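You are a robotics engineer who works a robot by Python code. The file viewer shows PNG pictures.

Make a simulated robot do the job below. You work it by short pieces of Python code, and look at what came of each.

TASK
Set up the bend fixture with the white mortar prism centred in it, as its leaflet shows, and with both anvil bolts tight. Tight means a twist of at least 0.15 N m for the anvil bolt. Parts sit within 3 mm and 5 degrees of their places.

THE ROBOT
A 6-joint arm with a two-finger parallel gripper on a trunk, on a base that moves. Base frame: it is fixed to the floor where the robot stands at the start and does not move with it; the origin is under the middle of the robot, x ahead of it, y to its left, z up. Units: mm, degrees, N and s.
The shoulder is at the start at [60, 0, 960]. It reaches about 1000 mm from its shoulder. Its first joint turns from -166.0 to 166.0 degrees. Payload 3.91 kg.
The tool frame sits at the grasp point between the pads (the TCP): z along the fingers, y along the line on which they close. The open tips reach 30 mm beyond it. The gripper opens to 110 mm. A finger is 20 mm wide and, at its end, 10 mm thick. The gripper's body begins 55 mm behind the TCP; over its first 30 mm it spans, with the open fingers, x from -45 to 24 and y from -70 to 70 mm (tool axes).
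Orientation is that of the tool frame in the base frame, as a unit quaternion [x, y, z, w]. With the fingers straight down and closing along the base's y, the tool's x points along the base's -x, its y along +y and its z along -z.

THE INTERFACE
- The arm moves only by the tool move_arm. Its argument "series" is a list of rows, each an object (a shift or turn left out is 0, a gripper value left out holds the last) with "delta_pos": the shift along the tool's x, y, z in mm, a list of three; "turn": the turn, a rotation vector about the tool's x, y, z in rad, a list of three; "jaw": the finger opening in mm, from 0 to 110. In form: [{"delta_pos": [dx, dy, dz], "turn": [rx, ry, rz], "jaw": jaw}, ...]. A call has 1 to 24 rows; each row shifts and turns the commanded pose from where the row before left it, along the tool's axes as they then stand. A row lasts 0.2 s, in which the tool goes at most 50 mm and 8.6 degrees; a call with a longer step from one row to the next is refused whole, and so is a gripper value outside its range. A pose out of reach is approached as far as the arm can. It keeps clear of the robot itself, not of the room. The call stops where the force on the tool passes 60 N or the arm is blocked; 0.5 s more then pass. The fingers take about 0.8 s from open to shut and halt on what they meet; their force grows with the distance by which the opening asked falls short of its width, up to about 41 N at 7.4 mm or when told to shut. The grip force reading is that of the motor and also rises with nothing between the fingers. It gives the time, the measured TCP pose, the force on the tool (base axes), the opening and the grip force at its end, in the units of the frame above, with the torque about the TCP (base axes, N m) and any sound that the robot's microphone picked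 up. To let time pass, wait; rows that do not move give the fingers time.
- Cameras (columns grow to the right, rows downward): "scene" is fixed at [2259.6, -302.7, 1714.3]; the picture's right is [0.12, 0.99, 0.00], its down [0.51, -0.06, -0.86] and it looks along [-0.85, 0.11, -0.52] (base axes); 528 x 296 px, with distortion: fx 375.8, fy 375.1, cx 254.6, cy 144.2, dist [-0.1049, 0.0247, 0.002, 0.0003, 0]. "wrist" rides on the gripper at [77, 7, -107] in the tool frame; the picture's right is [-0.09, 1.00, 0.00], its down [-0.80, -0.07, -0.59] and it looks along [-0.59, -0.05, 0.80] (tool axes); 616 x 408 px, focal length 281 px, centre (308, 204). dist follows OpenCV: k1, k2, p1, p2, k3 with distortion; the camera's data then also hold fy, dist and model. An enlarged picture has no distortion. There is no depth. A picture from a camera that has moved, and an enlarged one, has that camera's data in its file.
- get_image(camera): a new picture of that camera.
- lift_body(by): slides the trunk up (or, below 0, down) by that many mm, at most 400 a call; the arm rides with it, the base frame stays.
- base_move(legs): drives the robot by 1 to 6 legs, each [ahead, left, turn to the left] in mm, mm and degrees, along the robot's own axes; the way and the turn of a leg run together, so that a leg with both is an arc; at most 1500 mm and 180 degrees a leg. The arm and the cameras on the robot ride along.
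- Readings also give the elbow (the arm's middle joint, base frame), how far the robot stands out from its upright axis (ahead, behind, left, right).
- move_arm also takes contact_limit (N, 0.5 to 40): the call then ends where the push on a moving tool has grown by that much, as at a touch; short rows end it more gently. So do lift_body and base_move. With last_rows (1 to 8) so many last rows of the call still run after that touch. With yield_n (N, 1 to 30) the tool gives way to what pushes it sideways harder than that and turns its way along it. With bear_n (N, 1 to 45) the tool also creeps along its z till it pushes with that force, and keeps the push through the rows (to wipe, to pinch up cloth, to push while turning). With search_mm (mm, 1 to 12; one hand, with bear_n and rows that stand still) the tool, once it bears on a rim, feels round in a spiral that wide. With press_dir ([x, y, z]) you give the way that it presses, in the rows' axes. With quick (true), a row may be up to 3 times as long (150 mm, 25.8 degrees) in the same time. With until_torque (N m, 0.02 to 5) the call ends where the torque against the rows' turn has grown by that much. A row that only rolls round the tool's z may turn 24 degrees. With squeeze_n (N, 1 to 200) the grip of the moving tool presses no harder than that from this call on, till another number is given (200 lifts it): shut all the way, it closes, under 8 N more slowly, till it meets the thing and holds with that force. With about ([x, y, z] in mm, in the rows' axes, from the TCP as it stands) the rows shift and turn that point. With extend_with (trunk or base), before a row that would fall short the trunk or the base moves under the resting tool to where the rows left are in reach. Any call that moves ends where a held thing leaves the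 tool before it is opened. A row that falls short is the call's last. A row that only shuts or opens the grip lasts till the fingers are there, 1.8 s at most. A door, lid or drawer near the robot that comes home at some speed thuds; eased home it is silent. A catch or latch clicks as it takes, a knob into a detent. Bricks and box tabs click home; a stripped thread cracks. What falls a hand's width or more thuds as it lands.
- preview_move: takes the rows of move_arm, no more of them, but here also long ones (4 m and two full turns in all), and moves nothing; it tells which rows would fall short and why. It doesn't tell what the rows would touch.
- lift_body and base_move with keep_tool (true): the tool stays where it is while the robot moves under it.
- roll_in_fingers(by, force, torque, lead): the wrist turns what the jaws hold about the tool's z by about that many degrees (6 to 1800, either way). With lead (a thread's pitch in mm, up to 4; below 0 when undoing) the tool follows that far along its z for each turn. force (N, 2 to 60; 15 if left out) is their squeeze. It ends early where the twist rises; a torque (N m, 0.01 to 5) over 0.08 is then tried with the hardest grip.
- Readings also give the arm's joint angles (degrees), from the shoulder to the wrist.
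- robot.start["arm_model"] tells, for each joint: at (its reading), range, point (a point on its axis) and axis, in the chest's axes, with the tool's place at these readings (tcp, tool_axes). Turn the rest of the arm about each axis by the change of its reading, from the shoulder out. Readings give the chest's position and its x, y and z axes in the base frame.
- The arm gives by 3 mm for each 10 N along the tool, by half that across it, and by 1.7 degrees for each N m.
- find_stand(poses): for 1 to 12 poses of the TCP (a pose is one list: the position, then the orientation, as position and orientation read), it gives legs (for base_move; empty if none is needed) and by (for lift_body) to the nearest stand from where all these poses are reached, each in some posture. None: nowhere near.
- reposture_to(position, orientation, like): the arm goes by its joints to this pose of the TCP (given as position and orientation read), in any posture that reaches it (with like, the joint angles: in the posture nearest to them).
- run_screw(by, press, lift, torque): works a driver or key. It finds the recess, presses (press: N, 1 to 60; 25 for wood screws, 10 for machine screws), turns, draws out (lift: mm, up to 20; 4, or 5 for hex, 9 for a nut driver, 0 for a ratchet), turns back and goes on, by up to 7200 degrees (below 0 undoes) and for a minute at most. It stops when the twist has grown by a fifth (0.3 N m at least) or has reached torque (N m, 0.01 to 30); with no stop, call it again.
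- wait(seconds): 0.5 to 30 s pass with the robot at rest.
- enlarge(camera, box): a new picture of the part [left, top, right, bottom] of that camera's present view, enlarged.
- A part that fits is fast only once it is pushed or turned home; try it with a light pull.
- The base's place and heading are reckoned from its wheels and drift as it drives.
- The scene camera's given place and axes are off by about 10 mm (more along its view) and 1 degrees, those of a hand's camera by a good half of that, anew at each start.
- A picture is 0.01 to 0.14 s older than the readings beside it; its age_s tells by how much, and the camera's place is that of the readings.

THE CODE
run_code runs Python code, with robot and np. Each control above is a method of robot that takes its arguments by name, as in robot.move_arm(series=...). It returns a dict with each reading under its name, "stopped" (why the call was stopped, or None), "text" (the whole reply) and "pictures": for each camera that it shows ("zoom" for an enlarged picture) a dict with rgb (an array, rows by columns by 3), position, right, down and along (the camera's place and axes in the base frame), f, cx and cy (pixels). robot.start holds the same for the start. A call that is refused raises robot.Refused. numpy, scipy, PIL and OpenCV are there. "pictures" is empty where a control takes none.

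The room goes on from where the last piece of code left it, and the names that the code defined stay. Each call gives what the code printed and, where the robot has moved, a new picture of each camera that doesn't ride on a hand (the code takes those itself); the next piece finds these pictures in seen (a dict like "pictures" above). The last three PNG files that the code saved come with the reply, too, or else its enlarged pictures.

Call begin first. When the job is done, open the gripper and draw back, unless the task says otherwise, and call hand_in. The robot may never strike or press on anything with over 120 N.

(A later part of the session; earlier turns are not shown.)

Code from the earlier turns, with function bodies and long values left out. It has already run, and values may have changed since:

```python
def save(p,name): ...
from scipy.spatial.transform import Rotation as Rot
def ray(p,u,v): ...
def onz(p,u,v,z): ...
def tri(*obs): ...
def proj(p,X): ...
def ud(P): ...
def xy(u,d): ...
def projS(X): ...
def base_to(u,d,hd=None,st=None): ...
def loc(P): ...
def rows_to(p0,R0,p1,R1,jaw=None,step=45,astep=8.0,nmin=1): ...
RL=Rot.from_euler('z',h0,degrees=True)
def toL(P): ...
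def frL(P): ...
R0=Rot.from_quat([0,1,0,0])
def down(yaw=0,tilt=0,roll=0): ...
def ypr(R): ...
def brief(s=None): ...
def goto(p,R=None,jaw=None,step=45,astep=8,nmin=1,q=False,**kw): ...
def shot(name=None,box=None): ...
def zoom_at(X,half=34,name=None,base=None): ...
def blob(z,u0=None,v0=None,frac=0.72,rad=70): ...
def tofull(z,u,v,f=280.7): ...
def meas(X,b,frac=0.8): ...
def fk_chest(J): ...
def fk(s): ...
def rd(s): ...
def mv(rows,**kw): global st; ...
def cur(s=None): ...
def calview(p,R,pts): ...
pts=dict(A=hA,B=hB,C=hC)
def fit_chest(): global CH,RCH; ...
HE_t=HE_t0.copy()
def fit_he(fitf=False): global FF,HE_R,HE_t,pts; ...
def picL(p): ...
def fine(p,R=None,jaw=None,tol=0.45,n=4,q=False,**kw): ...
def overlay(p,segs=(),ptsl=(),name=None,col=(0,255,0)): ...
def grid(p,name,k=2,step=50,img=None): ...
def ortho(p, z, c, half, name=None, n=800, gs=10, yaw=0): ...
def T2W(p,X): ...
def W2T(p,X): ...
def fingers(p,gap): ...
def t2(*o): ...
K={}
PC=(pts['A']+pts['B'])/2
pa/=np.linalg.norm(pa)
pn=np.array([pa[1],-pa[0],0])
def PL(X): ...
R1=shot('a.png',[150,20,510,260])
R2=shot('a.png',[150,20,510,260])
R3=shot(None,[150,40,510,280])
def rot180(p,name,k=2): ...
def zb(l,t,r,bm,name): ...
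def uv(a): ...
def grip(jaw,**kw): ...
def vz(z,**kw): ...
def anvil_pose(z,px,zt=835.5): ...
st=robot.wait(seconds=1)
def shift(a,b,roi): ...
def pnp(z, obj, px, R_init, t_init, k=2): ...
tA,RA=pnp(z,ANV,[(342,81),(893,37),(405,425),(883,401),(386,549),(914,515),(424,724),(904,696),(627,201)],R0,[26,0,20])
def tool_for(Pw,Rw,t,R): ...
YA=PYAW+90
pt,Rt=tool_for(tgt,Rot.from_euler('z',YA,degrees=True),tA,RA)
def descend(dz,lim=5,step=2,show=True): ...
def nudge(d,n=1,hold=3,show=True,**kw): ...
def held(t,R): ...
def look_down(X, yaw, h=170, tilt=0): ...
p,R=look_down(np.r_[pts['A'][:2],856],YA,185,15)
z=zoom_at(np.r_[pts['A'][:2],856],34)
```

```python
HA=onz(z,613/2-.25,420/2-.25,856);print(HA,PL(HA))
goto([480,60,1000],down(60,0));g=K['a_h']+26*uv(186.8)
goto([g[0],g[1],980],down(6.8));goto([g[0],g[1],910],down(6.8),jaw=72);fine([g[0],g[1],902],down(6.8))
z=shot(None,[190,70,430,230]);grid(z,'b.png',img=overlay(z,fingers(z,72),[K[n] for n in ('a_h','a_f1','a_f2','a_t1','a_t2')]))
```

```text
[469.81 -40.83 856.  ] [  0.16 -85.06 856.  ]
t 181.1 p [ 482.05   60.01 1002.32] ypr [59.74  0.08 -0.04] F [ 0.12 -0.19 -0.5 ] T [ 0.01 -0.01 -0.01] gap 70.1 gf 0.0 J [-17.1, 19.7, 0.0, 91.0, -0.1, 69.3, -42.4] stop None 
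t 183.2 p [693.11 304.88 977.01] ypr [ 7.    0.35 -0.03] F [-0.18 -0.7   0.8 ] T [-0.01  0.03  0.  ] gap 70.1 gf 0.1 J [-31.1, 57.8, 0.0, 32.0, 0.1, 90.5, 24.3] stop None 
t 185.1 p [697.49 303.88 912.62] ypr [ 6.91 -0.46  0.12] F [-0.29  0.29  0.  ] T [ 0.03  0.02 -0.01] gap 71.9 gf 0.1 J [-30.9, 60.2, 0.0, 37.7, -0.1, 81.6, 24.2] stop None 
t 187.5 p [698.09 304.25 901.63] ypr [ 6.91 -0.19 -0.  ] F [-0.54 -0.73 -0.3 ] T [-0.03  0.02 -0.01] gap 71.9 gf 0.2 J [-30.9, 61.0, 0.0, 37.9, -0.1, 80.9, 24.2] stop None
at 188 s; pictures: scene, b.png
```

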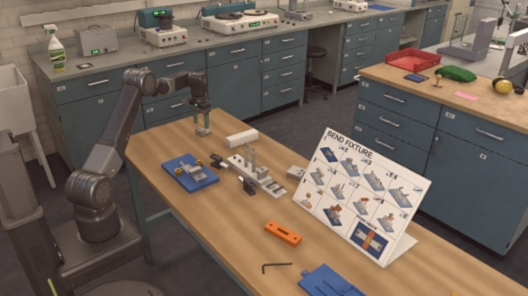

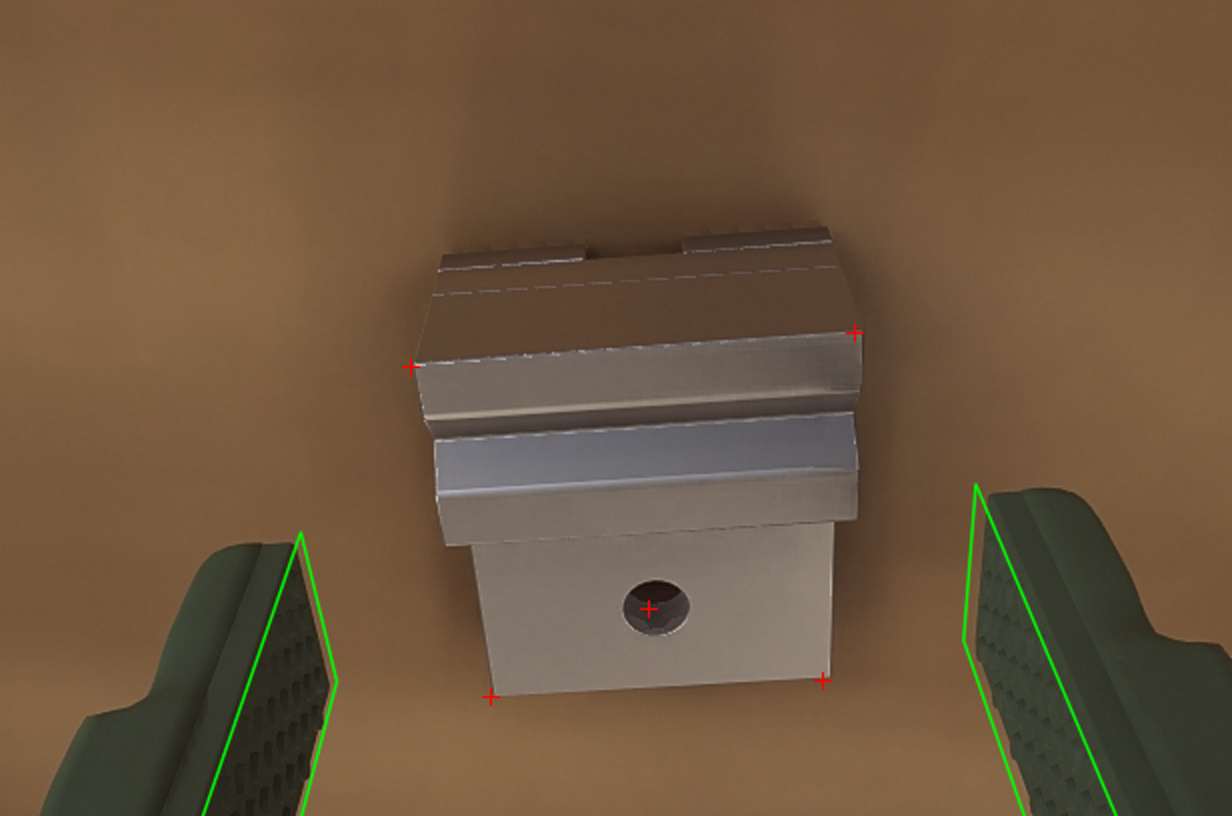

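```python
RZ180=Rot.from_euler('z',180,degrees=True)
ANV2=[(47.7,24.55,19.7),(47.7,-24.55,19.7),(24.15,24.55,19.8),(24.15,-24.55,19.8),(-13.7,24.55,0),(-13.7,-24.55,0),(0,0,0)]
t,R=pnp(z,ANV2,[(415,365),(862,331),(446,546),(857,519),(495,696),(830,676),(656,608)],R0*RZ180,[-26,0,65])
h=T2W(z,t);e=(z['Rt']*R).as_euler('ZYX',degrees=True);print(h,e)
a=e[0];g=h+26*uv(a);zg=h[2]+20.5
goto([g[0],g[1],zg+2],down(a+180),contact_limit=8,step=10);fine([g[0],g[1],zg],down(a+180))
grip(0);st=robot.wait(seconds=1);brief()
G0=shot(None,[190,110,430,270]);grid(G0,'a.png')
for d in (1,1,1,2):
    mv([{'delta_pos':[0,0,-d]},{},{},{}]);brief()
z=shot(None,[190,110,430,270]);print(shift(G0,z,(220,60,420,340)))
```

```text
pnp t [-25.74   1.04  64.57] rot [ 0.24 -0.47 -0.32] rms 0.22626498332448786
[723.73 308.4  837.14] [-173.41   -0.28    0.24]
t 189.6 p [697.94 305.   860.66] ypr [6.68 0.17 0.05] F [-0.27 -0.65 -0.1 ] T [-0.01 -0.    0.01] gap 71.9 gf 0.0 J [-30.9, 63.4, 0.0, 39.8, 0.1, 76.9, 24.4] stop None 
t 191.8 p [698.36 305.25 857.62] ypr [6.68 0.08 0.09] F [-0.86 -0.08  0.9 ] T [0.03 0.01 0.  ] gap 71.9 gf 0.0 J [-30.9, 63.6, 0.0, 39.9, 0.1, 76.5, 24.4] stop None 
t 193.0 p [698.1  305.1  856.99] ypr [6.58 0.26 0.01] F [-0.73 -0.13  0.18] T [-0.01 -0.09  0.04] gap 50.0 gf 40.9 J [-30.9, 63.7, 0.0, 39.8, 0.1, 76.7, 24.5] stop None 
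t 194.0 p [698.3  305.22 857.58] ypr [6.58 0.26 0.01] F [-0.46  0.03  0.54] T [ 0.05 -0.12  0.01] gap 50.0 gf 40.7 J [-30.9, 63.7, 0.0, 39.7, 0.1, 76.8, 24.5] stop None 
t 195.3 p [697.72 306.29 858.21] ypr [6.58 0.17 0.05] F [ 0.35 -0.68 -0.27] T [ 0.   -0.04 -0.05] gap 50.0 gf 41.1 J [-31.0, 63.6, 0.0, 39.8, 0.1, 76.7, 24.6] stop None 
t 196.2 p [697.68 304.85 857.58] ypr [ 6.58  0.44 -0.07] F [-0.02  0.   -2.62] T [-0.03  0.02  0.05] gap 50.0 gf 41.0 J [-30.9, 63.7, 0.0, 39.7, 0.1, 77.0, 24.5] stop None 
t 197.1 p [697.48 304.72 859.44] ypr [ 6.58  0.35 -0.03] F [ 0.12  0.25 -4.33] T [-0.01 -0.01  0.01] gap 50.0 gf 41.2 J [-30.9, 63.5, 0.0, 39.8, 0.1, 77.0, 24.5] stop None 
t 198.0 p [697.88 304.96 860.62] ypr [ 6.68  0.35 -0.03] F [ 0.26 -0.07 -4.63] T [ 0.05 -0.01  0.02] gap 50.0 gf 41.1 J [-30.9, 63.5, 0.0, 39.6, 0.1, 77.2, 24.4] stop None 
(0, 0, 0.98)
at 198 s; pictures: scene, a.png
```

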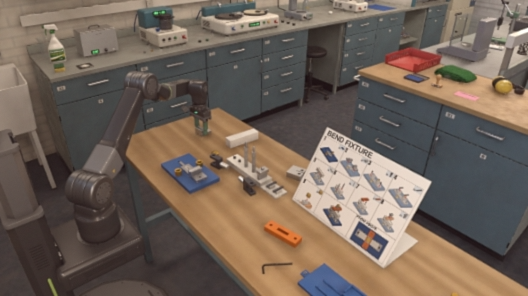

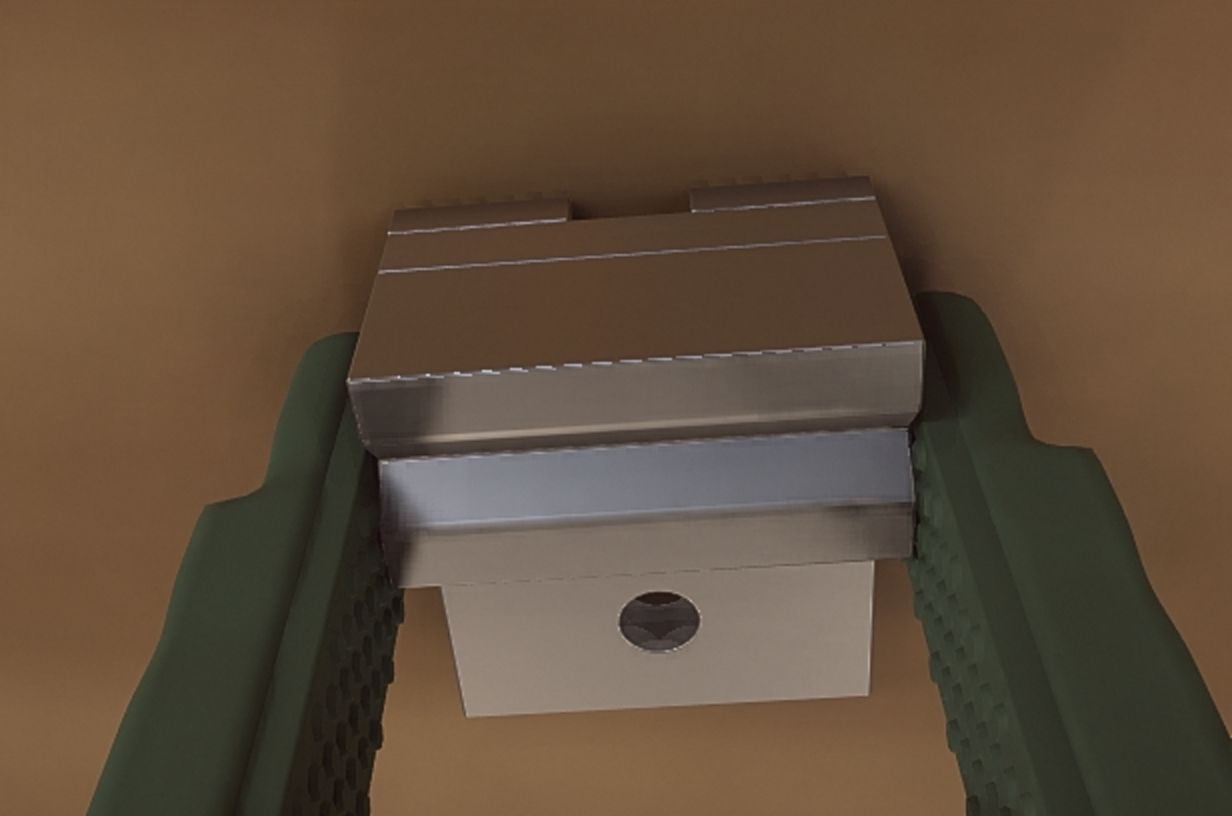

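```python
tA,RA=pnp(G0,ANV2,[(348,382),(924,340),(397,588),(914,557),(467,716),(869,694),(660,622)],R0*RZ180,[-26,0,20])
for zt in (868,897):
    vz(zt,step=3);mv([{},{}]);z=shot(None,[190,110,430,270]);print(shift(G0,z,(220,100,420,340)))
tgt=np.r_[pts['B'][:2],842.2+13.6]+2.0*pa
pt,Rt=tool_for(tgt,Rot.from_euler('z',YA+180,degrees=True),tA,RA);print(pt,ypr(Rt))
goto([520,230,897],down(60),step=12,astep=4);z=shot(None,[190,110,430,270]);print(shift(G0,z,(220,100,420,340)))
goto([pt[0],pt[1]+20,897],Rt,step=10,astep=4);z=shot(None,[190,110,430,270]);print(shift(G0,z,(220,100,420,340)))
fine([pt[0],pt[1]+8,890],Rt,step=8)
z=shot(None,[160,40,460,240]);grid(z,'a.png',img=overlay(z,[[PC+x*pn+y*pa+[0,0,6.1] for x,y in((-19.5,0),(-19.5,37.1),(19.5,37.1),(19.5,0))]],[K['bushN'],K['bushF']]))
```

```text
pnp t [-26.5    0.37  20.12] rot [ 0.21 -0.05 -0.06] rms 0.4763971856079441
t 199.0 p [696.43 305.51 869.16] ypr [ 6.68  0.44 -0.07] F [-0.06  1.08 -4.1 ] T [-0.02  0.05  0.01] gap 50.0 gf 41.2 J [-31.0, 62.9, 0.0, 39.4, 0.1, 78.1, 24.5] stop None 
(0, 0, 0.97)
t 201.9 p [696.44 305.5  898.35] ypr [ 6.58  0.35 -0.03] F [ 0.44  0.55 -4.5 ] T [-0.02  0.05  0.03] gap 50.0 gf 41.2 J [-31.0, 61.3, 0.0, 37.8, 0.1, 81.2, 24.6] stop None 
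(0, 0, 0.93)
[471.88 105.5  875.9 ] [89.37 -0.05  0.21]
t 206.9 p [521.34 229.6  893.93] ypr [59.95 -0.11  0.06] F [ 1.18  0.23 -3.8 ] T [-0.04  0.01 -0.02] gap 50.0 gf 40.8 J [-33.9, 38.1, 0.0, 83.2, 0.1, 58.6, -25.9] stop None 
(0, 0, 0.72)
t 209.8 p [471.89 126.61 897.75] ypr [89.32 -0.17  0.23] F [-1.16 -0.59 -5.1 ] T [-0.04  0.   -0.05] gap 50.0 gf 41.0 J [-25.9, 29.1, 0.0, 97.9, 0.3, 53.1, -63.4] stop None 
(0, 0, 0.72)
t 212.3 p [471.18 113.1  890.05] ypr [89.19 -0.36  0.2 ] F [-0.6  -0.23 -5.1 ] T [-0.01  0.03 -0.02] gap 50.0 gf 41.1 J [-24.2, 29.4, 0.0, 99.1, 0.5, 51.5, -65.1] stop None
at 212 s; pictures: scene, a.png
```

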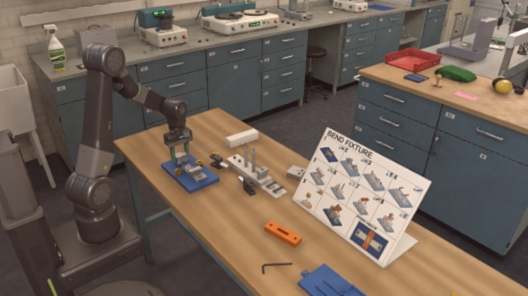

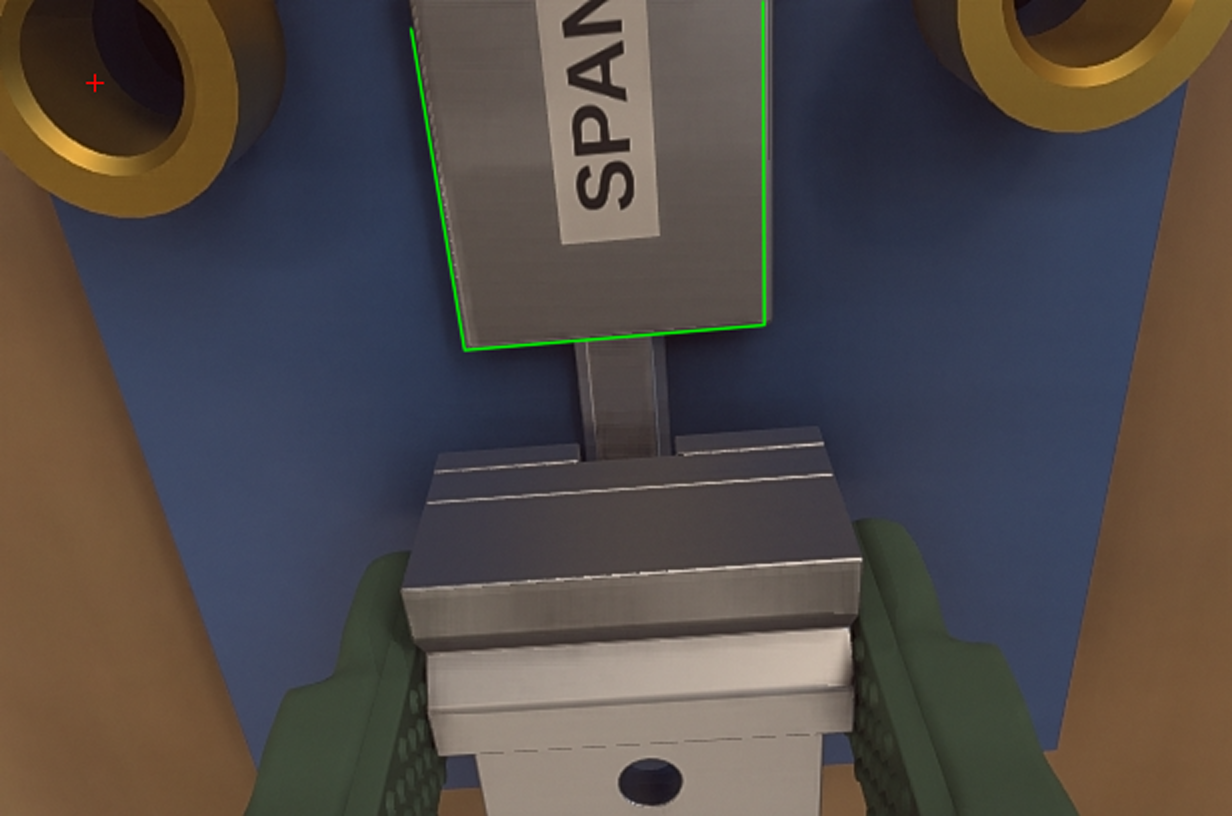

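```python
goto([pt[0],pt[1]+0.5,885],Rt,step=4);fine([pt[0],pt[1]+0.5,884],Rt,tol=0.4)
descend(10,lim=6,step=1)
mv([{},{},{}]);brief()
z=shot(None,[160,40,460,240]);grid(z,'a.png')
if cur()[0][2]<878:
  for i in range(7):
    nudge(-0.7*pa);P,e=held(tA,RA);print(PL(P),e)
    if RL.inv().apply(st['mean force'])@pa>2.5: break
z=shot(None,[160,40,460,240]);grid(z,'b.png')
```

```text
t 213.5 p [471.53 106.56 884.33] ypr [89.65 -0.24  0.25] F [-0.03 -0.45 -5.2 ] T [ 0.01  0.01 -0.01] gap 50.0 gf 41.1 J [-23.4, 29.9, 0.0, 99.6, 0.4, 50.6, -66.3] stop None 
t 215.8 p [472.27 105.98 883.86] ypr [89.24 -0.03  0.16] F [ 0.31 -0.07 -4.6 ] T [-0.02  0.03 -0.01] gap 50.0 gf 41.2 J [-23.4, 30.0, 0.0, 99.6, 0.1, 50.5, -65.7] stop None 
STOPPED: stopped in row 7: the force on the tool changed by as much as was asked; the commanded pose now lies on the row's line, as far along as the tool got
t 217.8 p [471.69 106.03 879.71] ypr [89.17  0.02  0.47] F [-3.08 -0.51 -4.3 ] T [-0.05  0.1   0.04] gap 50.0 gf 41.4 J [-23.4, 30.5, 0.0, 99.7, 0.2, 50.2, -65.7] stop stopped in row 7: the force on the tool changed by as much as was asked; the commanded pose now lies on the row's line, as far along as the tool got 
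t 218.4 p [472.02 106.17 879.71] ypr [89.17 -0.02  0.37] F [-2.79 -0.61 -4.57] T [-0.04  0.08  0.01] gap 50.0 gf 41.4 J [-23.4, 30.5, 0.0, 99.7, 0.2, 50.1, -65.7] stop None
at 218 s; pictures: scene, a.png, b.png
```

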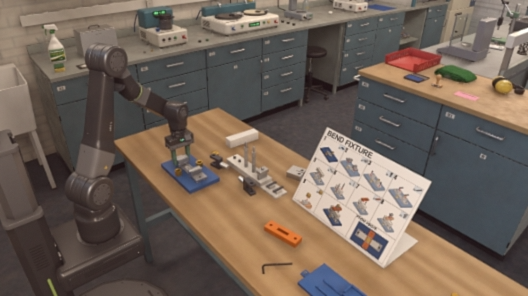

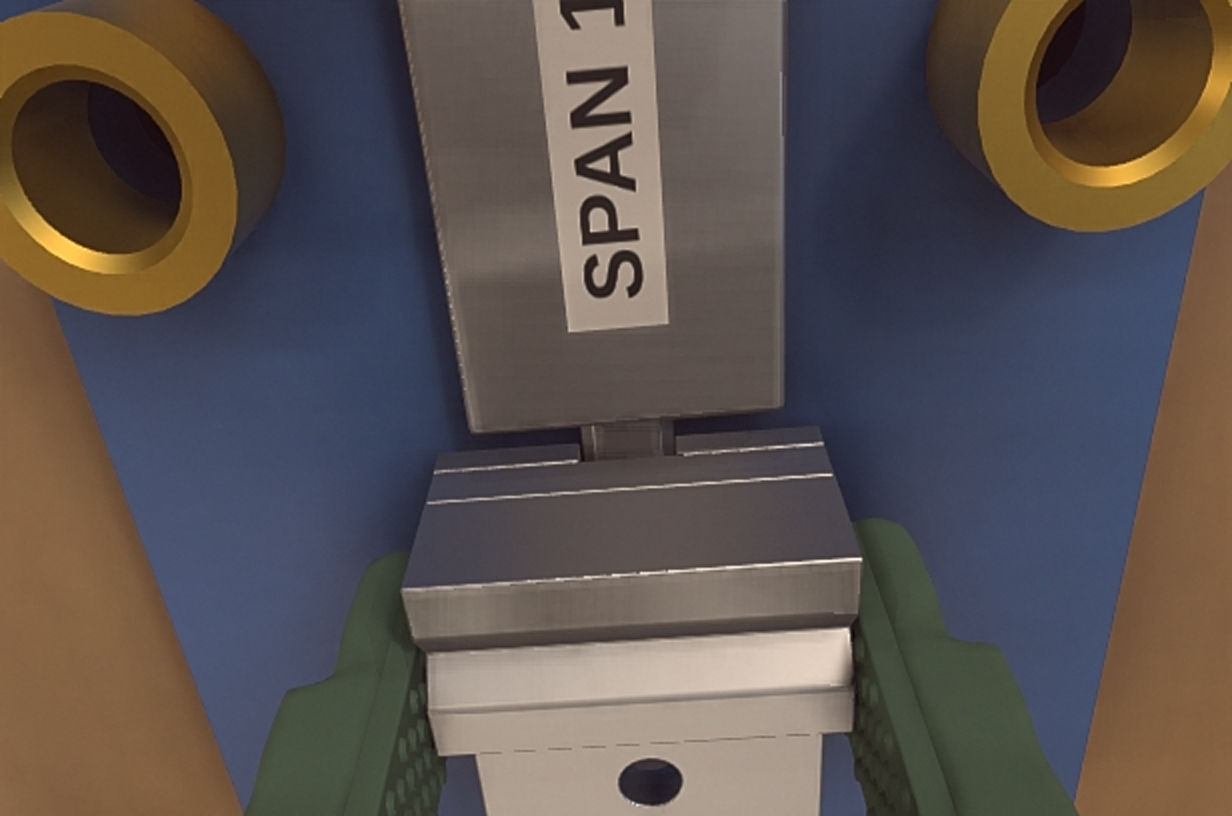

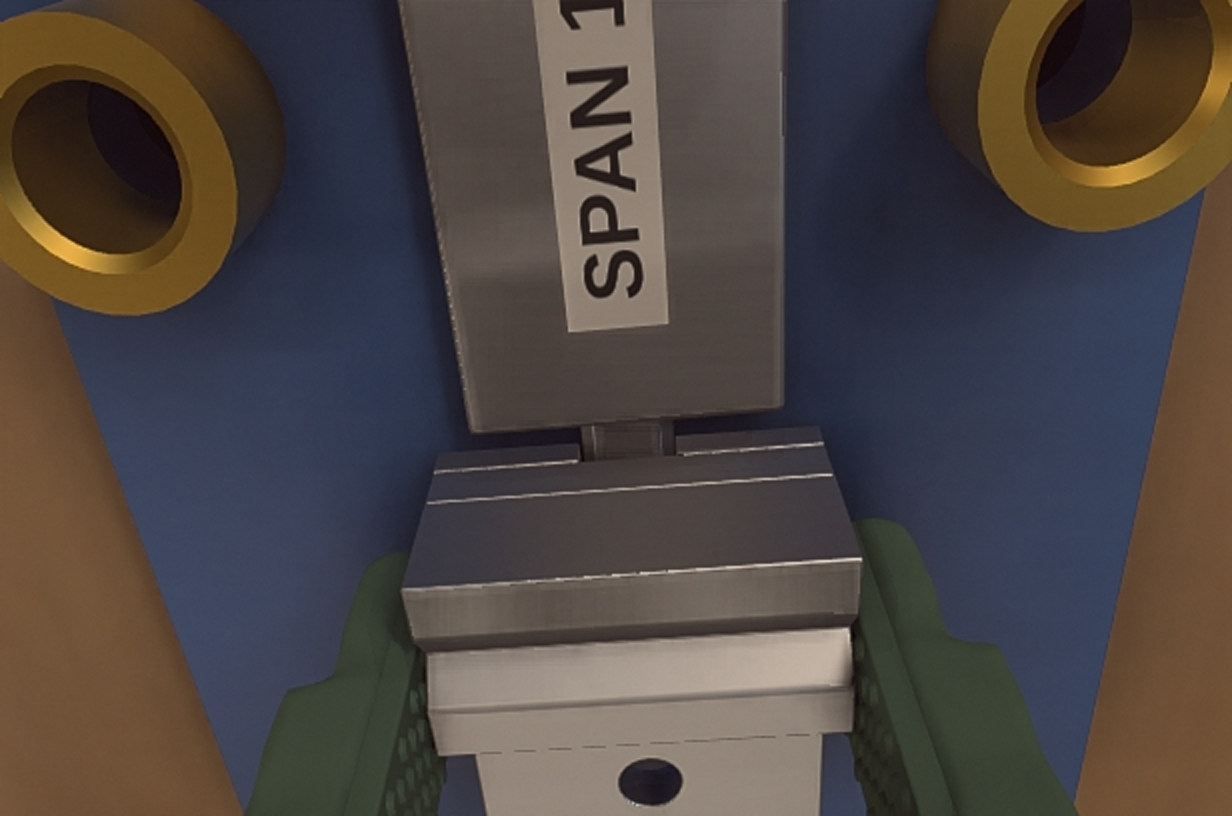

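```python
nudge([-0.8,0,0])
descend(6,lim=5,step=0.7);mv([{},{},{}]);brief()
if cur()[0][2]<878:
  for i in range(7):
    nudge(-0.7*pa);P,e=held(tA,RA);print(PL(P),e)
    if RL.inv().apply(st['mean force'])@pa>2.5: break
z=shot(None,[160,40,460,240]);grid(z,'b.png')
```

```text
t 219.3 p [472.02 106.17 879.71] ypr [89.17 -0.02  0.37] F [-2.59 -0.82 -4.13] T [-0.04  0.11  0.07] gap 50.0 gf 40.6 J [-23.4, 30.5, 0.0, 99.7, 0.2, 50.1, -65.7] stop None 
STOPPED: stopped in row 8: the force on the tool changed by as much as was asked; the commanded pose now lies on the row's line, as far along as the tool got
t 221.4 p [471.31 105.56 877.38] ypr [89.14 -0.03  0.16] F [ 0.55  0.14 -4.  ] T [-0.05 -0.04  0.05] gap 50.0 gf 40.8 J [-23.4, 30.6, 0.0, 100.1, 0.1, 49.4, -65.6] stop stopped in row 8: the force on the tool changed by as much as was asked; the commanded pose now lies on the row's line, as far along as the tool got 
t 222.0 p [471.31 105.56 877.38] ypr [89.14 -0.03  0.16] F [ 0.04  0.51 -3.77] T [ 0.    0.   -0.02] gap 50.0 gf 41.1 J [-23.4, 30.6, 0.0, 100.1, 0.1, 49.4, -65.6] stop None 
t 222.9 p [471.31 105.56 877.38] ypr [89.14 -0.03  0.16] F [-0.46  0.   -4.18] T [-0.04  0.    0.03] gap 50.0 gf 40.7 J [-23.4, 30.6, 0.0, 100.1, 0.1, 49.4, -65.6] stop None 
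[ -0.44  87.85 857.28] [-90.92  -0.02   0.05]
t 223.8 p [471.17 104.71 877.38] ypr [89.14  0.01  0.25] F [-0.55  0.22 -4.22] T [-0.02  0.03  0.  ] gap 50.0 gf 40.8 J [-23.3, 30.6, 0.0, 100.1, 0.1, 49.5, -65.7] stop None 
[ -0.6   86.98 857.26] [-90.92  -0.06  -0.04]
t 224.7 p [470.83 102.98 879.14] ypr [89.14 -0.03  0.16] F [ 0.05 -0.01 -5.  ] T [ 0.03 -0.01 -0.04] gap 50.0 gf 41.4 J [-23.1, 30.3, 0.0, 100.2, 0.1, 49.6, -65.9] stop None 
[ -0.88  85.27 859.03] [-90.92  -0.02   0.05]
t 225.6 p [470.83 102.98 879.14] ypr [89.14 -0.03  0.16] F [-0.05 -0.33 -4.68] T [ 0.02 -0.03 -0.03] gap 50.0 gf 40.9 J [-23.1, 30.3, 0.0, 100.2, 0.1, 49.6, -65.9] stop None 
[ -0.88  85.27 859.03] [-90.92  -0.02   0.05]
t 226.5 p [471.85 102.63 878.11] ypr [89.14 -0.03  0.16] F [ 0.32  0.14 -5.1 ] T [-0.06 -0.05 -0.03] gap 50.0 gf 40.8 J [-23.0, 30.5, 0.0, 100.1, 0.1, 49.5, -66.0] stop None 
[  0.14  84.93 858.  ] [-90.92  -0.02   0.05]
t 227.4 p [471.55 102.01 878.33] ypr [89.27 -0.14  0.1 ] F [ 0.56  2.   -4.87] T [ 0.03 -0.01  0.02] gap 50.0 gf 41.2 J [-22.9, 30.4, 0.0, 100.2, 0.2, 49.4, -66.3] stop None 
[ -0.2   84.34 858.27] [-90.78   0.09   0.11]
t 228.3 p [471.09 101.82 877.6 ] ypr [89.17 -0.06  0.28] F [-0.22  1.46 -4.31] T [0.03 0.04 0.02] gap 50.0 gf 40.7 J [-22.9, 30.5, 0.0, 100.2, 0.2, 49.5, -66.2] stop None 
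[ -0.67  84.11 857.51] [-90.88   0.01  -0.07]
at 228 s; pictures: scene, b.png
```

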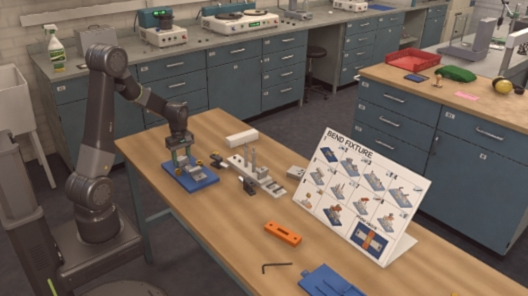

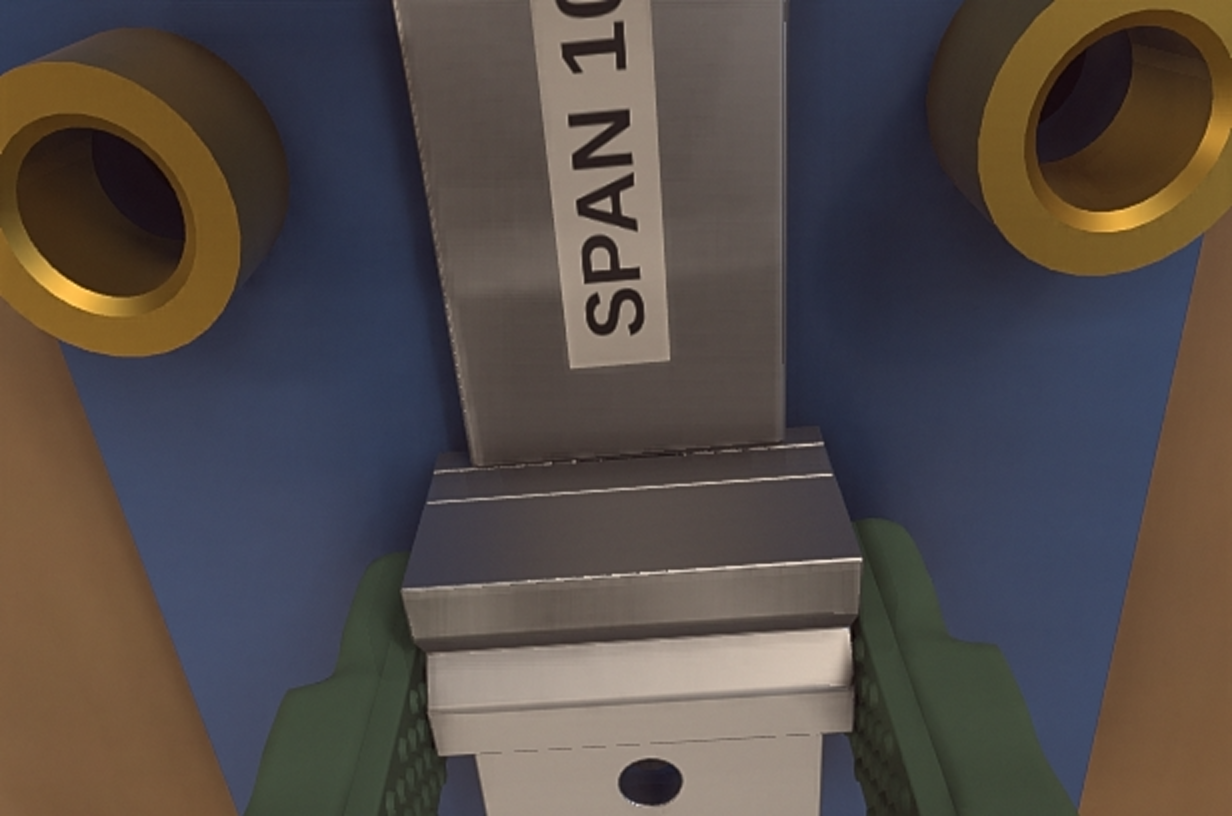

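```python
nudge(0.3*pa+[0,0,-0.7])
for i in range(4):
    if st['mean force'][2]>-1: break
    nudge([0,0,-0.6])
grip(56);grip(70)
vz(925,step=15)
p,R=look_down(np.r_[pts['B'][:2],856],YA,185,15);print(p)
goto(p,R);fine(p,R);z=zoom_at(np.r_[pts['B'][:2],856],34)
a=overlay(z,[],[np.r_[pts['B'][:2],856]]);a=(255*(a/255.)**0.55).astype(np.uint8);grid(z,'a.png',img=a)
```

```text
t 229.2 p [471.44 101.96 877.91] ypr [89.27 -0.18  0.01] F [ 0.08  3.67 -3.45] T [ 0.06 -0.07  0.08] gap 50.0 gf 41.1 J [-22.9, 30.4, 0.0, 100.3, 0.2, 49.2, -66.3] stop None 
t 230.1 p [471.   101.78 877.49] ypr [89.27 -0.18  0.01] F [-0.21  3.99 -2.04] T [ 0.07 -0.06  0.1 ] gap 50.0 gf 40.7 J [-22.9, 30.4, 0.0, 100.4, 0.2, 49.1, -66.3] stop None 
t 231.0 p [471.98 102.1  877.44] ypr [89.17  0.03 -0.08] F [-1.5   2.54  0.63] T [-0.06 -0.09  0.01] gap 50.0 gf 41.1 J [-23.0, 30.5, 0.0, 100.3, -0.1, 49.1, -65.9] stop None 
t 232.6 p [471.52 101.9  876.72] ypr [89.27  0.11  0.1 ] F [-0.19  0.45 -0.72] T [-0.   -0.02 -0.04] gap 56.0 gf 0.2 J [-23.0, 30.6, 0.0, 100.3, -0.1, 49.2, -66.0] stop None 
t 233.8 p [471.63 101.95 877.14] ypr [89.27  0.15  0.19] F [ 0.11 -0.16  0.1 ] T [-0.02 -0.01  0.01] gap 69.8 gf 0.0 J [-23.0, 30.6, 0.0, 100.2, -0.1, 49.4, -66.0] stop None 
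t 235.7 p [473.   100.12 923.14] ypr [89.26  0.16  0.19] F [ 0.67 -0.04 -0.1 ] T [0.04 0.01 0.  ] gap 69.8 gf 0.0 J [-22.7, 26.0, 0.0, 97.4, -0.1, 56.8, -66.3] stop None 
[476.19 185.59 918.76]
t 236.6 p [478.86 183.02 921.93] ypr [89.23 14.9  -0.06] F [-0.41 -0.11 -0.3 ] T [-0.    0.01 -0.03] gap 69.8 gf 0.0 J [-37.2, 33.0, 0.0, 90.3, -12.8, 66.5, -45.7] stop None 
t 238.9 p [476.   187.22 917.86] ypr [89.81 14.86  0.1 ] F [-0.53  0.08 -0.4 ] T [-0.04  0.03 -0.02] gap 69.8 gf 0.0 J [-37.8, 33.3, 0.0, 90.6, -12.7, 66.0, -45.6] stop None
at 239 s; pictures: scene, a.png
```

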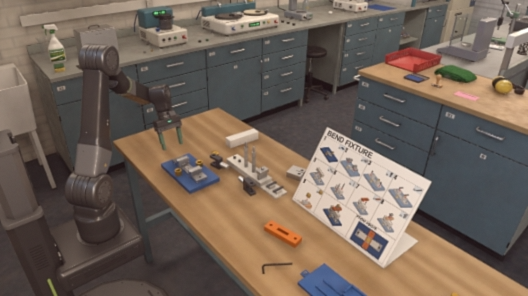

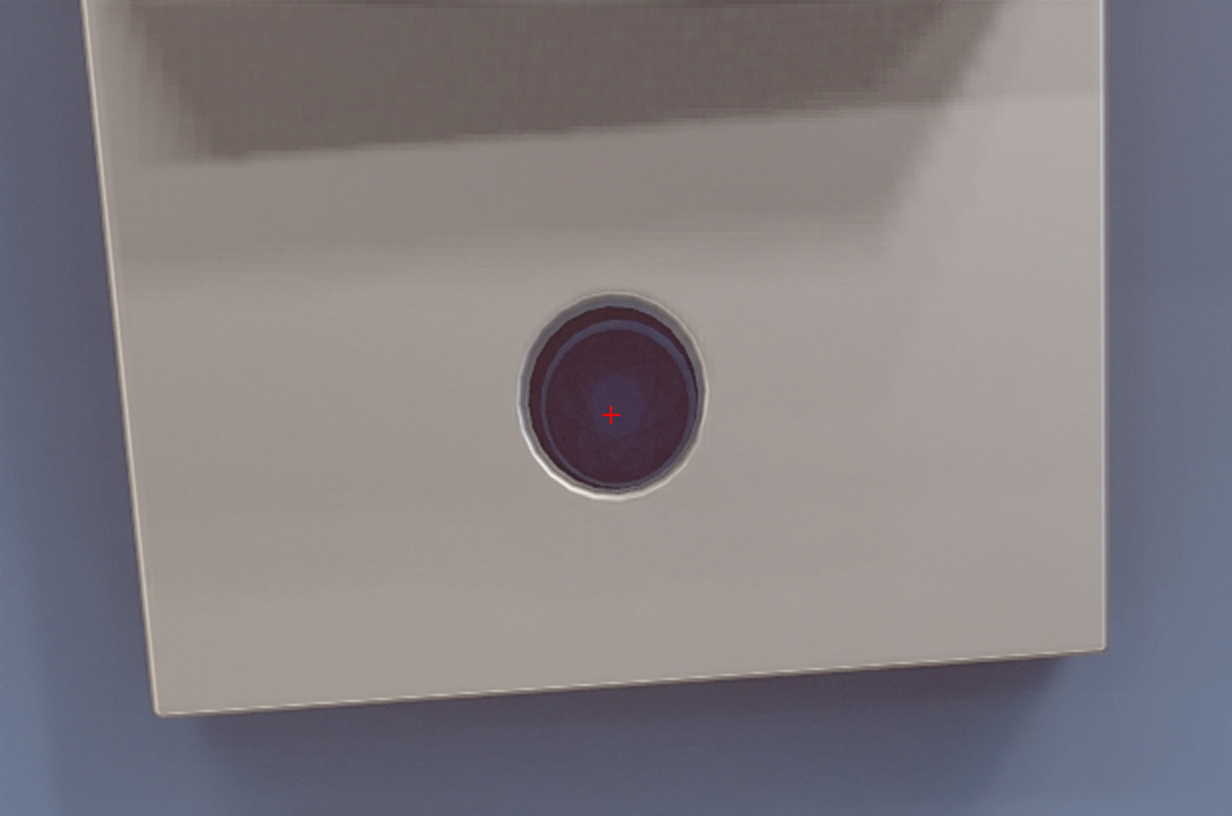

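```python
HB=onz(z,613/2-.25,397/2-.25,856);print(HB,PL(HB))
goto([470,100,1050],down(45,0));goto([480,-100,1150],down(-25,0,0),jaw=30);goto([480,-200,1200],down(-25,0,0))
S=robot.get_image(camera='scene')['pictures']['scene']
u,v=projS(frL(cur()[0]+[0,0,70]));print(u,v,toL(S['position']))
Z=robot.enlarge(camera='scene',box=[int(u-70),max(0,int(v-45)),int(u+70),int(v+45)])['pictures']['zoom'];grid(Z,'a.png')
```

```text
[471.56 129.25 856.  ] [ -0.13  85.03 856.  ]
t 240.6 p [ 469.2   100.31 1051.62] ypr [44.6   0.03  0.03] F [-0.1  -0.17  0.2 ] T [0.   0.02 0.  ] gap 69.8 gf 0.1 J [-22.9, 16.3, 0.0, 86.7, 0.0, 77.0, -21.5] stop None 
t 243.5 p [ 480.08  -96.29 1147.83] ypr [-24.5   -0.21   0.19] F [-0.29  0.29  0.2 ] T [-0.02  0.04 -0.02] gap 29.8 gf 0.0 J [4.3, 14.4, 0.0, 73.3, 0.1, 92.0, 20.4] stop None 
t 244.7 p [ 478.15 -203.14 1199.77] ypr [-25.12  -0.17  -0.08] F [ 0.52 -0.3   0.3 ] T [-0.01 -0.02  0.  ] gap 29.8 gf 0.1 J [18.0, 18.9, 0.0, 59.7, -0.1, 101.2, 7.3] stop None 
222.70714682369626 83.33719699364377 [ -117.07 -1144.74  1714.3 ]
at 245 s; pictures: scene, a.png
```

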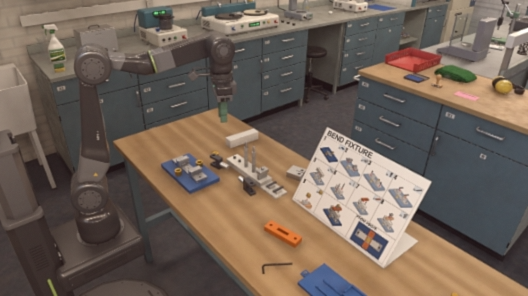

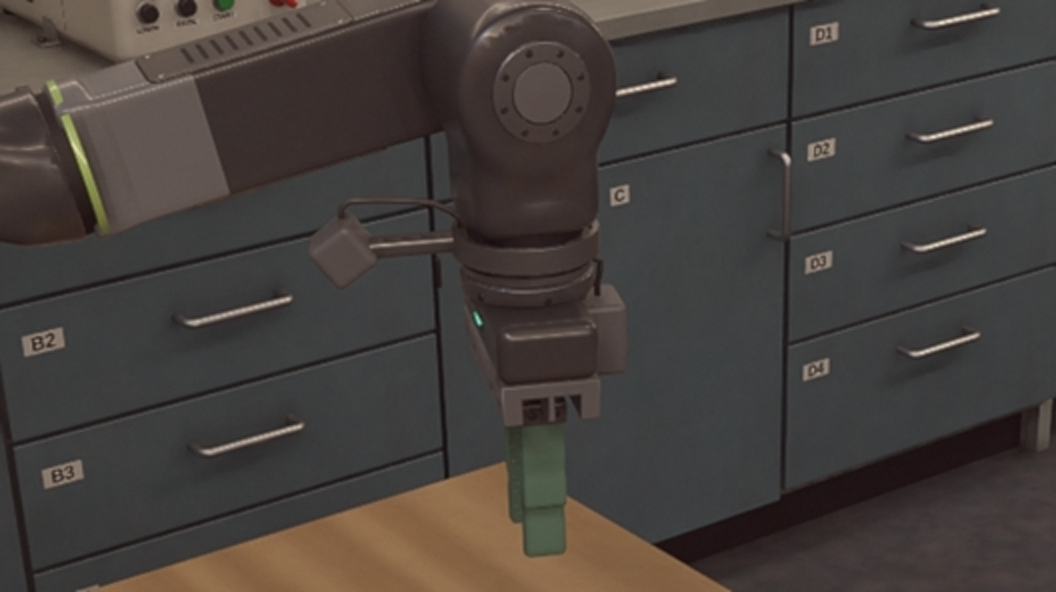

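```python
goto([560,-40,1080],down(30));goto([670,-2,1030],down(70),jaw=28)
goto([670,-2,930],down(70),step=20,contact_limit=6);fine([670,-2,925],down(70))
B1=zoom_at([670,-15,850],45);grid(B1,'a.png')
goto([670,-2,897],down(70),step=10,contact_limit=6);fine([670,-2,895],down(70))
B2=zoom_at([670,-2,860],40);grid(B2,'b.png')
```

```text
t 246.6 p [ 560.85  -40.94 1081.18] ypr [30.03  0.43 -0.11] F [-0.02  0.36  0.8 ] T [0.01 0.02 0.03] gap 29.8 gf 0.0 J [-2.9, 25.6, 0.0, 69.7, -0.3, 85.0, -26.9] stop None 
t 248.8 p [ 667.07   -3.26 1029.68] ypr [69.56 -0.35  0.21] F [-0.55  0.44 -0.3 ] T [-0.04  0.01 -0.03] gap 27.9 gf 0.0 J [-5.7, 41.1, 0.0, 53.9, 0.4, 85.0, -63.7] stop None 
t 253.2 p [670.94   0.3  930.26] ypr [70.07 -0.16 -0.1 ] F [-0.3  -0.52  0.2 ] T [ 0.01  0.01 -0.03] gap 27.9 gf 0.1 J [-6.1, 46.1, 0.0, 61.8, 0.1, 71.9, -63.8] stop None 
t 255.3 p [671.01  -1.81 925.39] ypr [70.07 -0.16 -0.1 ] F [-0.05 -0.09  0.6 ] T [-0.    0.01 -0.01] gap 27.9 gf 0.0 J [-5.9, 46.4, 0.0, 62.1, 0.1, 71.3, -64.0] stop None 
t 256.9 p [669.03  -3.07 897.41] ypr [70.16 -0.12 -0.01] F [-0.01  1.17 -0.2 ] T [0.02 0.02 0.03] gap 27.9 gf 0.1 J [-5.8, 48.0, 0.0, 64.1, 0.1, 67.8, -64.2] stop None 
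t 259.0 p [670.88  -1.49 894.75] ypr [70.22 -0.2   0.03] F [-0.26  0.15 -0.6 ] T [ 0.01  0.01 -0.01] gap 27.9 gf 0.1 J [-5.9, 48.4, 0.0, 63.8, 0.2, 67.7, -64.2] stop None
at 259 s; pictures: scene, a.png, b.png
```

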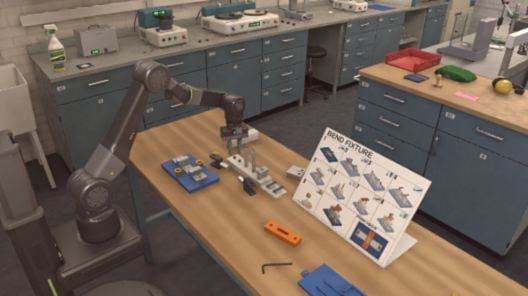

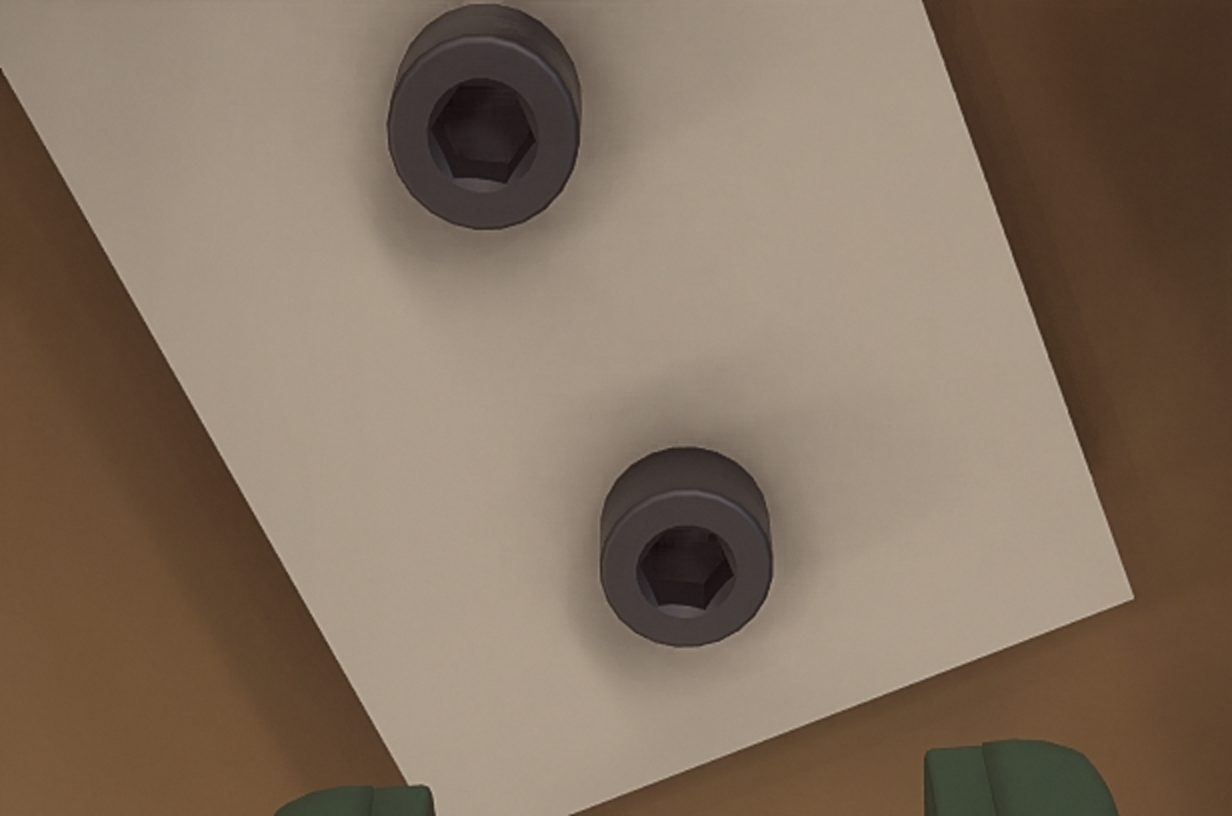

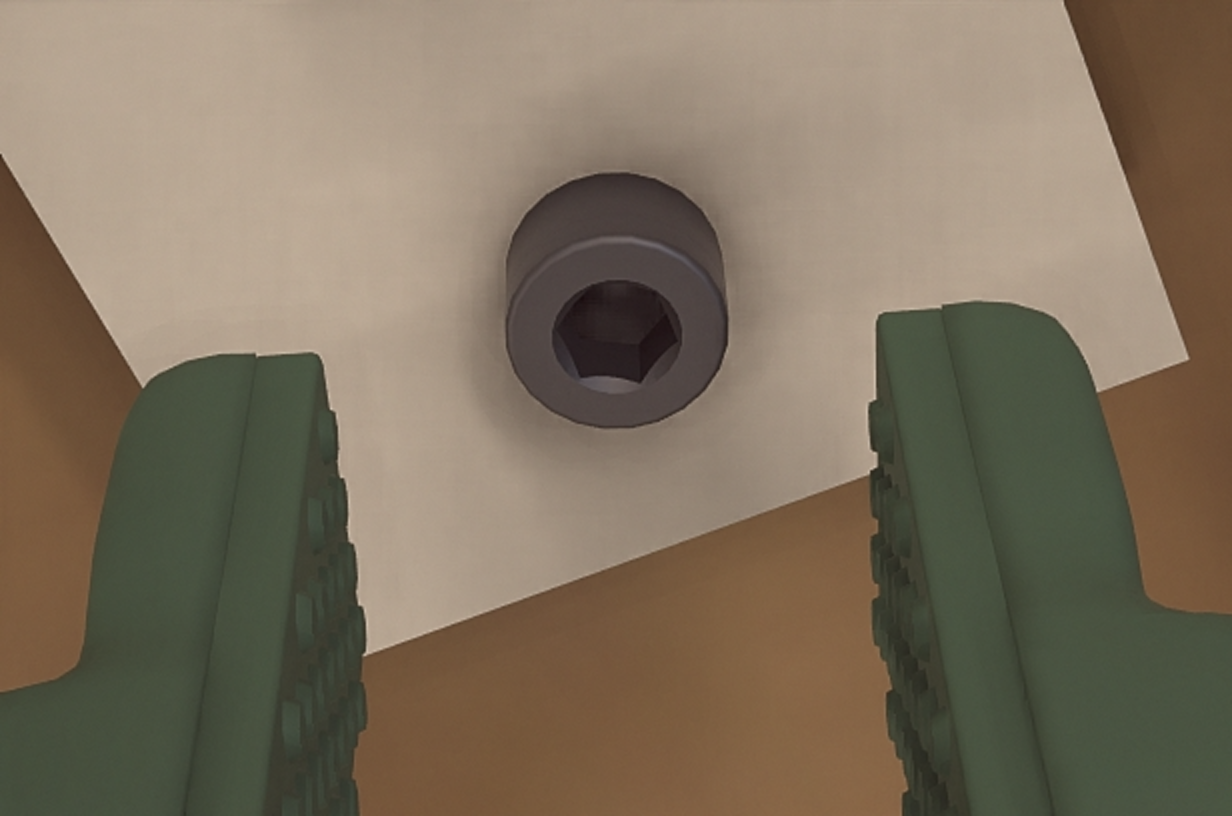

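```python
b1,e=t2((B1,686,569),(B2,617,335),(R1,636,423),(R3,1020,330));print(b1,e)
b2,e=t2((B1,483,134),(R1,513,430),(R3,912,337),(R2,1176,345));print(b2,e)
print(t2((B1,1134,599),(B2,1189,359),(R1,707,304)))
for zt in (851,852,853):
    print(onz(B2,617/2,335/2,zt),onz(B1,686/2,569/2,zt),np.linalg.norm(onz(B2,506/2,338/2,zt)-onz(B2,728/2,326/2,zt)))
fine([b1[0],b1[1],882],down(70),step=5)
descend(12,lim=3,step=1);mv([{},{}]);brief()
z=zoom_at([670,-2,860],40);grid(z,'b.png')
```

```text
[669.81  -2.22 851.49] [0.31, 0.48, 0.31, 0.78]
[669.38 -37.47 851.74] [0.13, 0.13, 0.75, 0.52]
(array([639.77,  18.03, 845.04]), [0.14, 0.29, 0.16])
[669.67  -1.45 851.  ] [670.03  -1.63 851.  ] 13.101377844543522
[669.46  -1.99 852.  ] [669.85  -2.08 852.  ] 13.012331717696853
[669.24  -2.53 853.  ] [669.67  -2.53 853.  ] 12.923285590850295
t 261.8 p [670.09  -1.57 883.07] ypr [70.22 -0.11  0.21] F [-0.08 -0.53  0.  ] T [ 0.03  0.02 -0.01] gap 27.9 gf 0.2 J [-5.9, 49.2, 0.0, 64.4, 0.2, 66.5, -64.2] stop None 
STOPPED: stopped in row 11: the force on the tool changed by as much as was asked; the commanded pose now lies on the row's line, as far along as the tool got
t 264.5 p [671.62  -2.47 875.16] ypr [70.22 -0.16  0.12] F [-0.72 -0.04  0.1 ] T [-0.02 -0.01  0.  ] gap 27.9 gf 0.0 J [-5.8, 49.9, 0.0, 64.5, 0.2, 65.6, -64.3] stop stopped in row 11: the force on the tool changed by as much as was asked; the commanded pose now lies on the row's line, as far along as the tool got 
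t 264.9 p [671.62  -2.47 875.16] ypr [70.22 -0.16  0.12] F [0.05 0.14 0.16] T [-0.01 -0.04 -0.02] gap 27.9 gf 0.1 J [-5.8, 49.9, 0.0, 64.5, 0.2, 65.6, -64.3] stop None
at 265 s; pictures: scene, b.png
```

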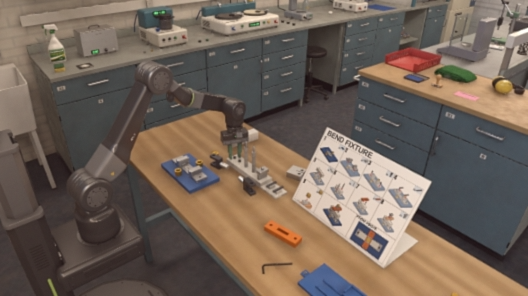

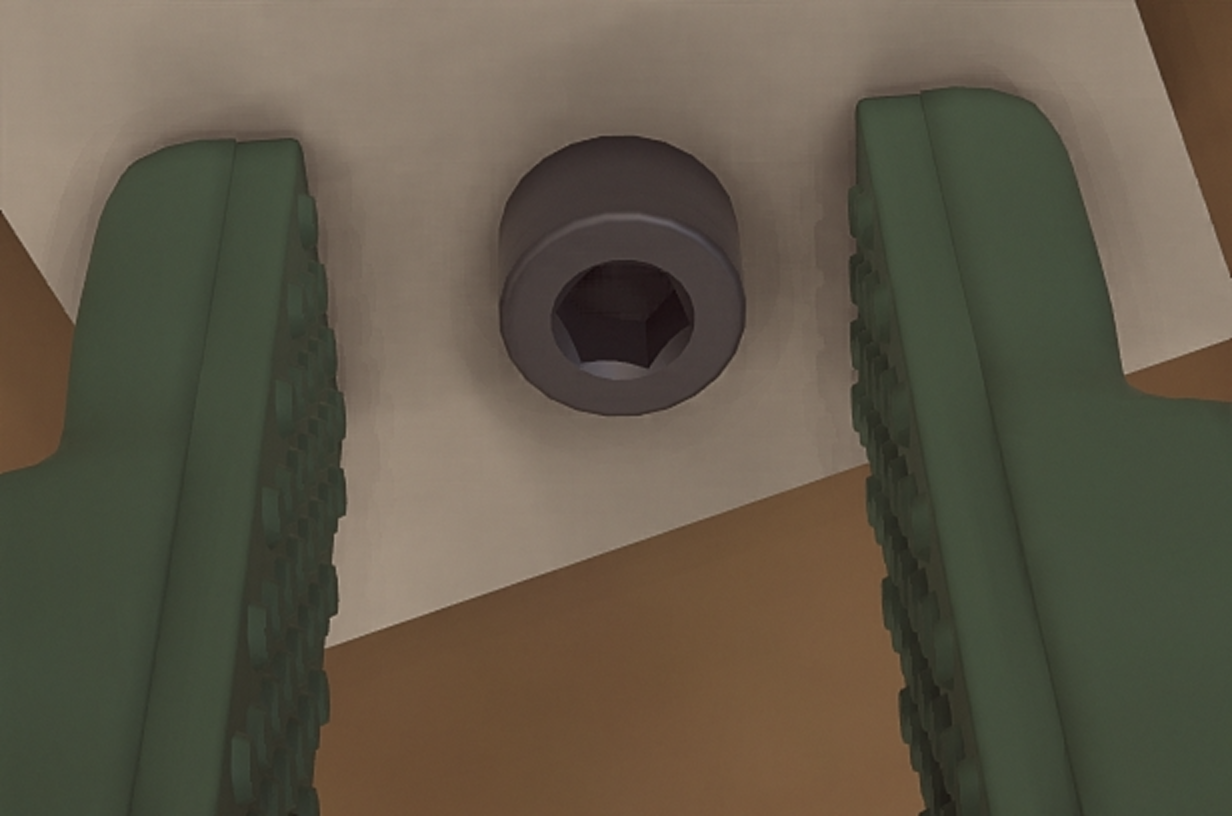

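```python
P=onz(z,623/2-.25,319/2-.25,852.3);print(P,W2T(z,P))
nudge([0,0,1.5]);fine([669.5,-2.2,876],down(70),tol=0.35,n=6)
BOX=[257,130,359,198]
z=shot(None,BOX);grid(z,'a.png',img=overlay(z,[[T2W(z,[6.5*np.cos(t),0.3+6.5*np.sin(t),z['tcp'][2]-852.3]) for t in np.linspace(0,2*np.pi,40)]]))
```

```text
[669.49  -2.09 852.3 ] [ 0.43  2.09 22.86]
t 265.8 p [670.93  -2.55 874.62] ypr [70.22 -0.11  0.21] F [-0.01 -0.18  0.28] T [-0.03  0.04 -0.03] gap 27.9 gf 0.1 J [-5.8, 49.9, 0.0, 64.6, 0.2, 65.6, -64.3] stop None 
t 270.2 p [669.62  -2.69 876.67] ypr [69.82 -0.33 -0.24] F [-0.36 -0.02  0.1 ] T [-0.04 -0.02  0.01] gap 27.9 gf 0.1 J [-5.8, 49.4, 0.0, 65.2, 0.2, 65.0, -63.9] stop None
at 270 s; pictures: scene, a.png
```

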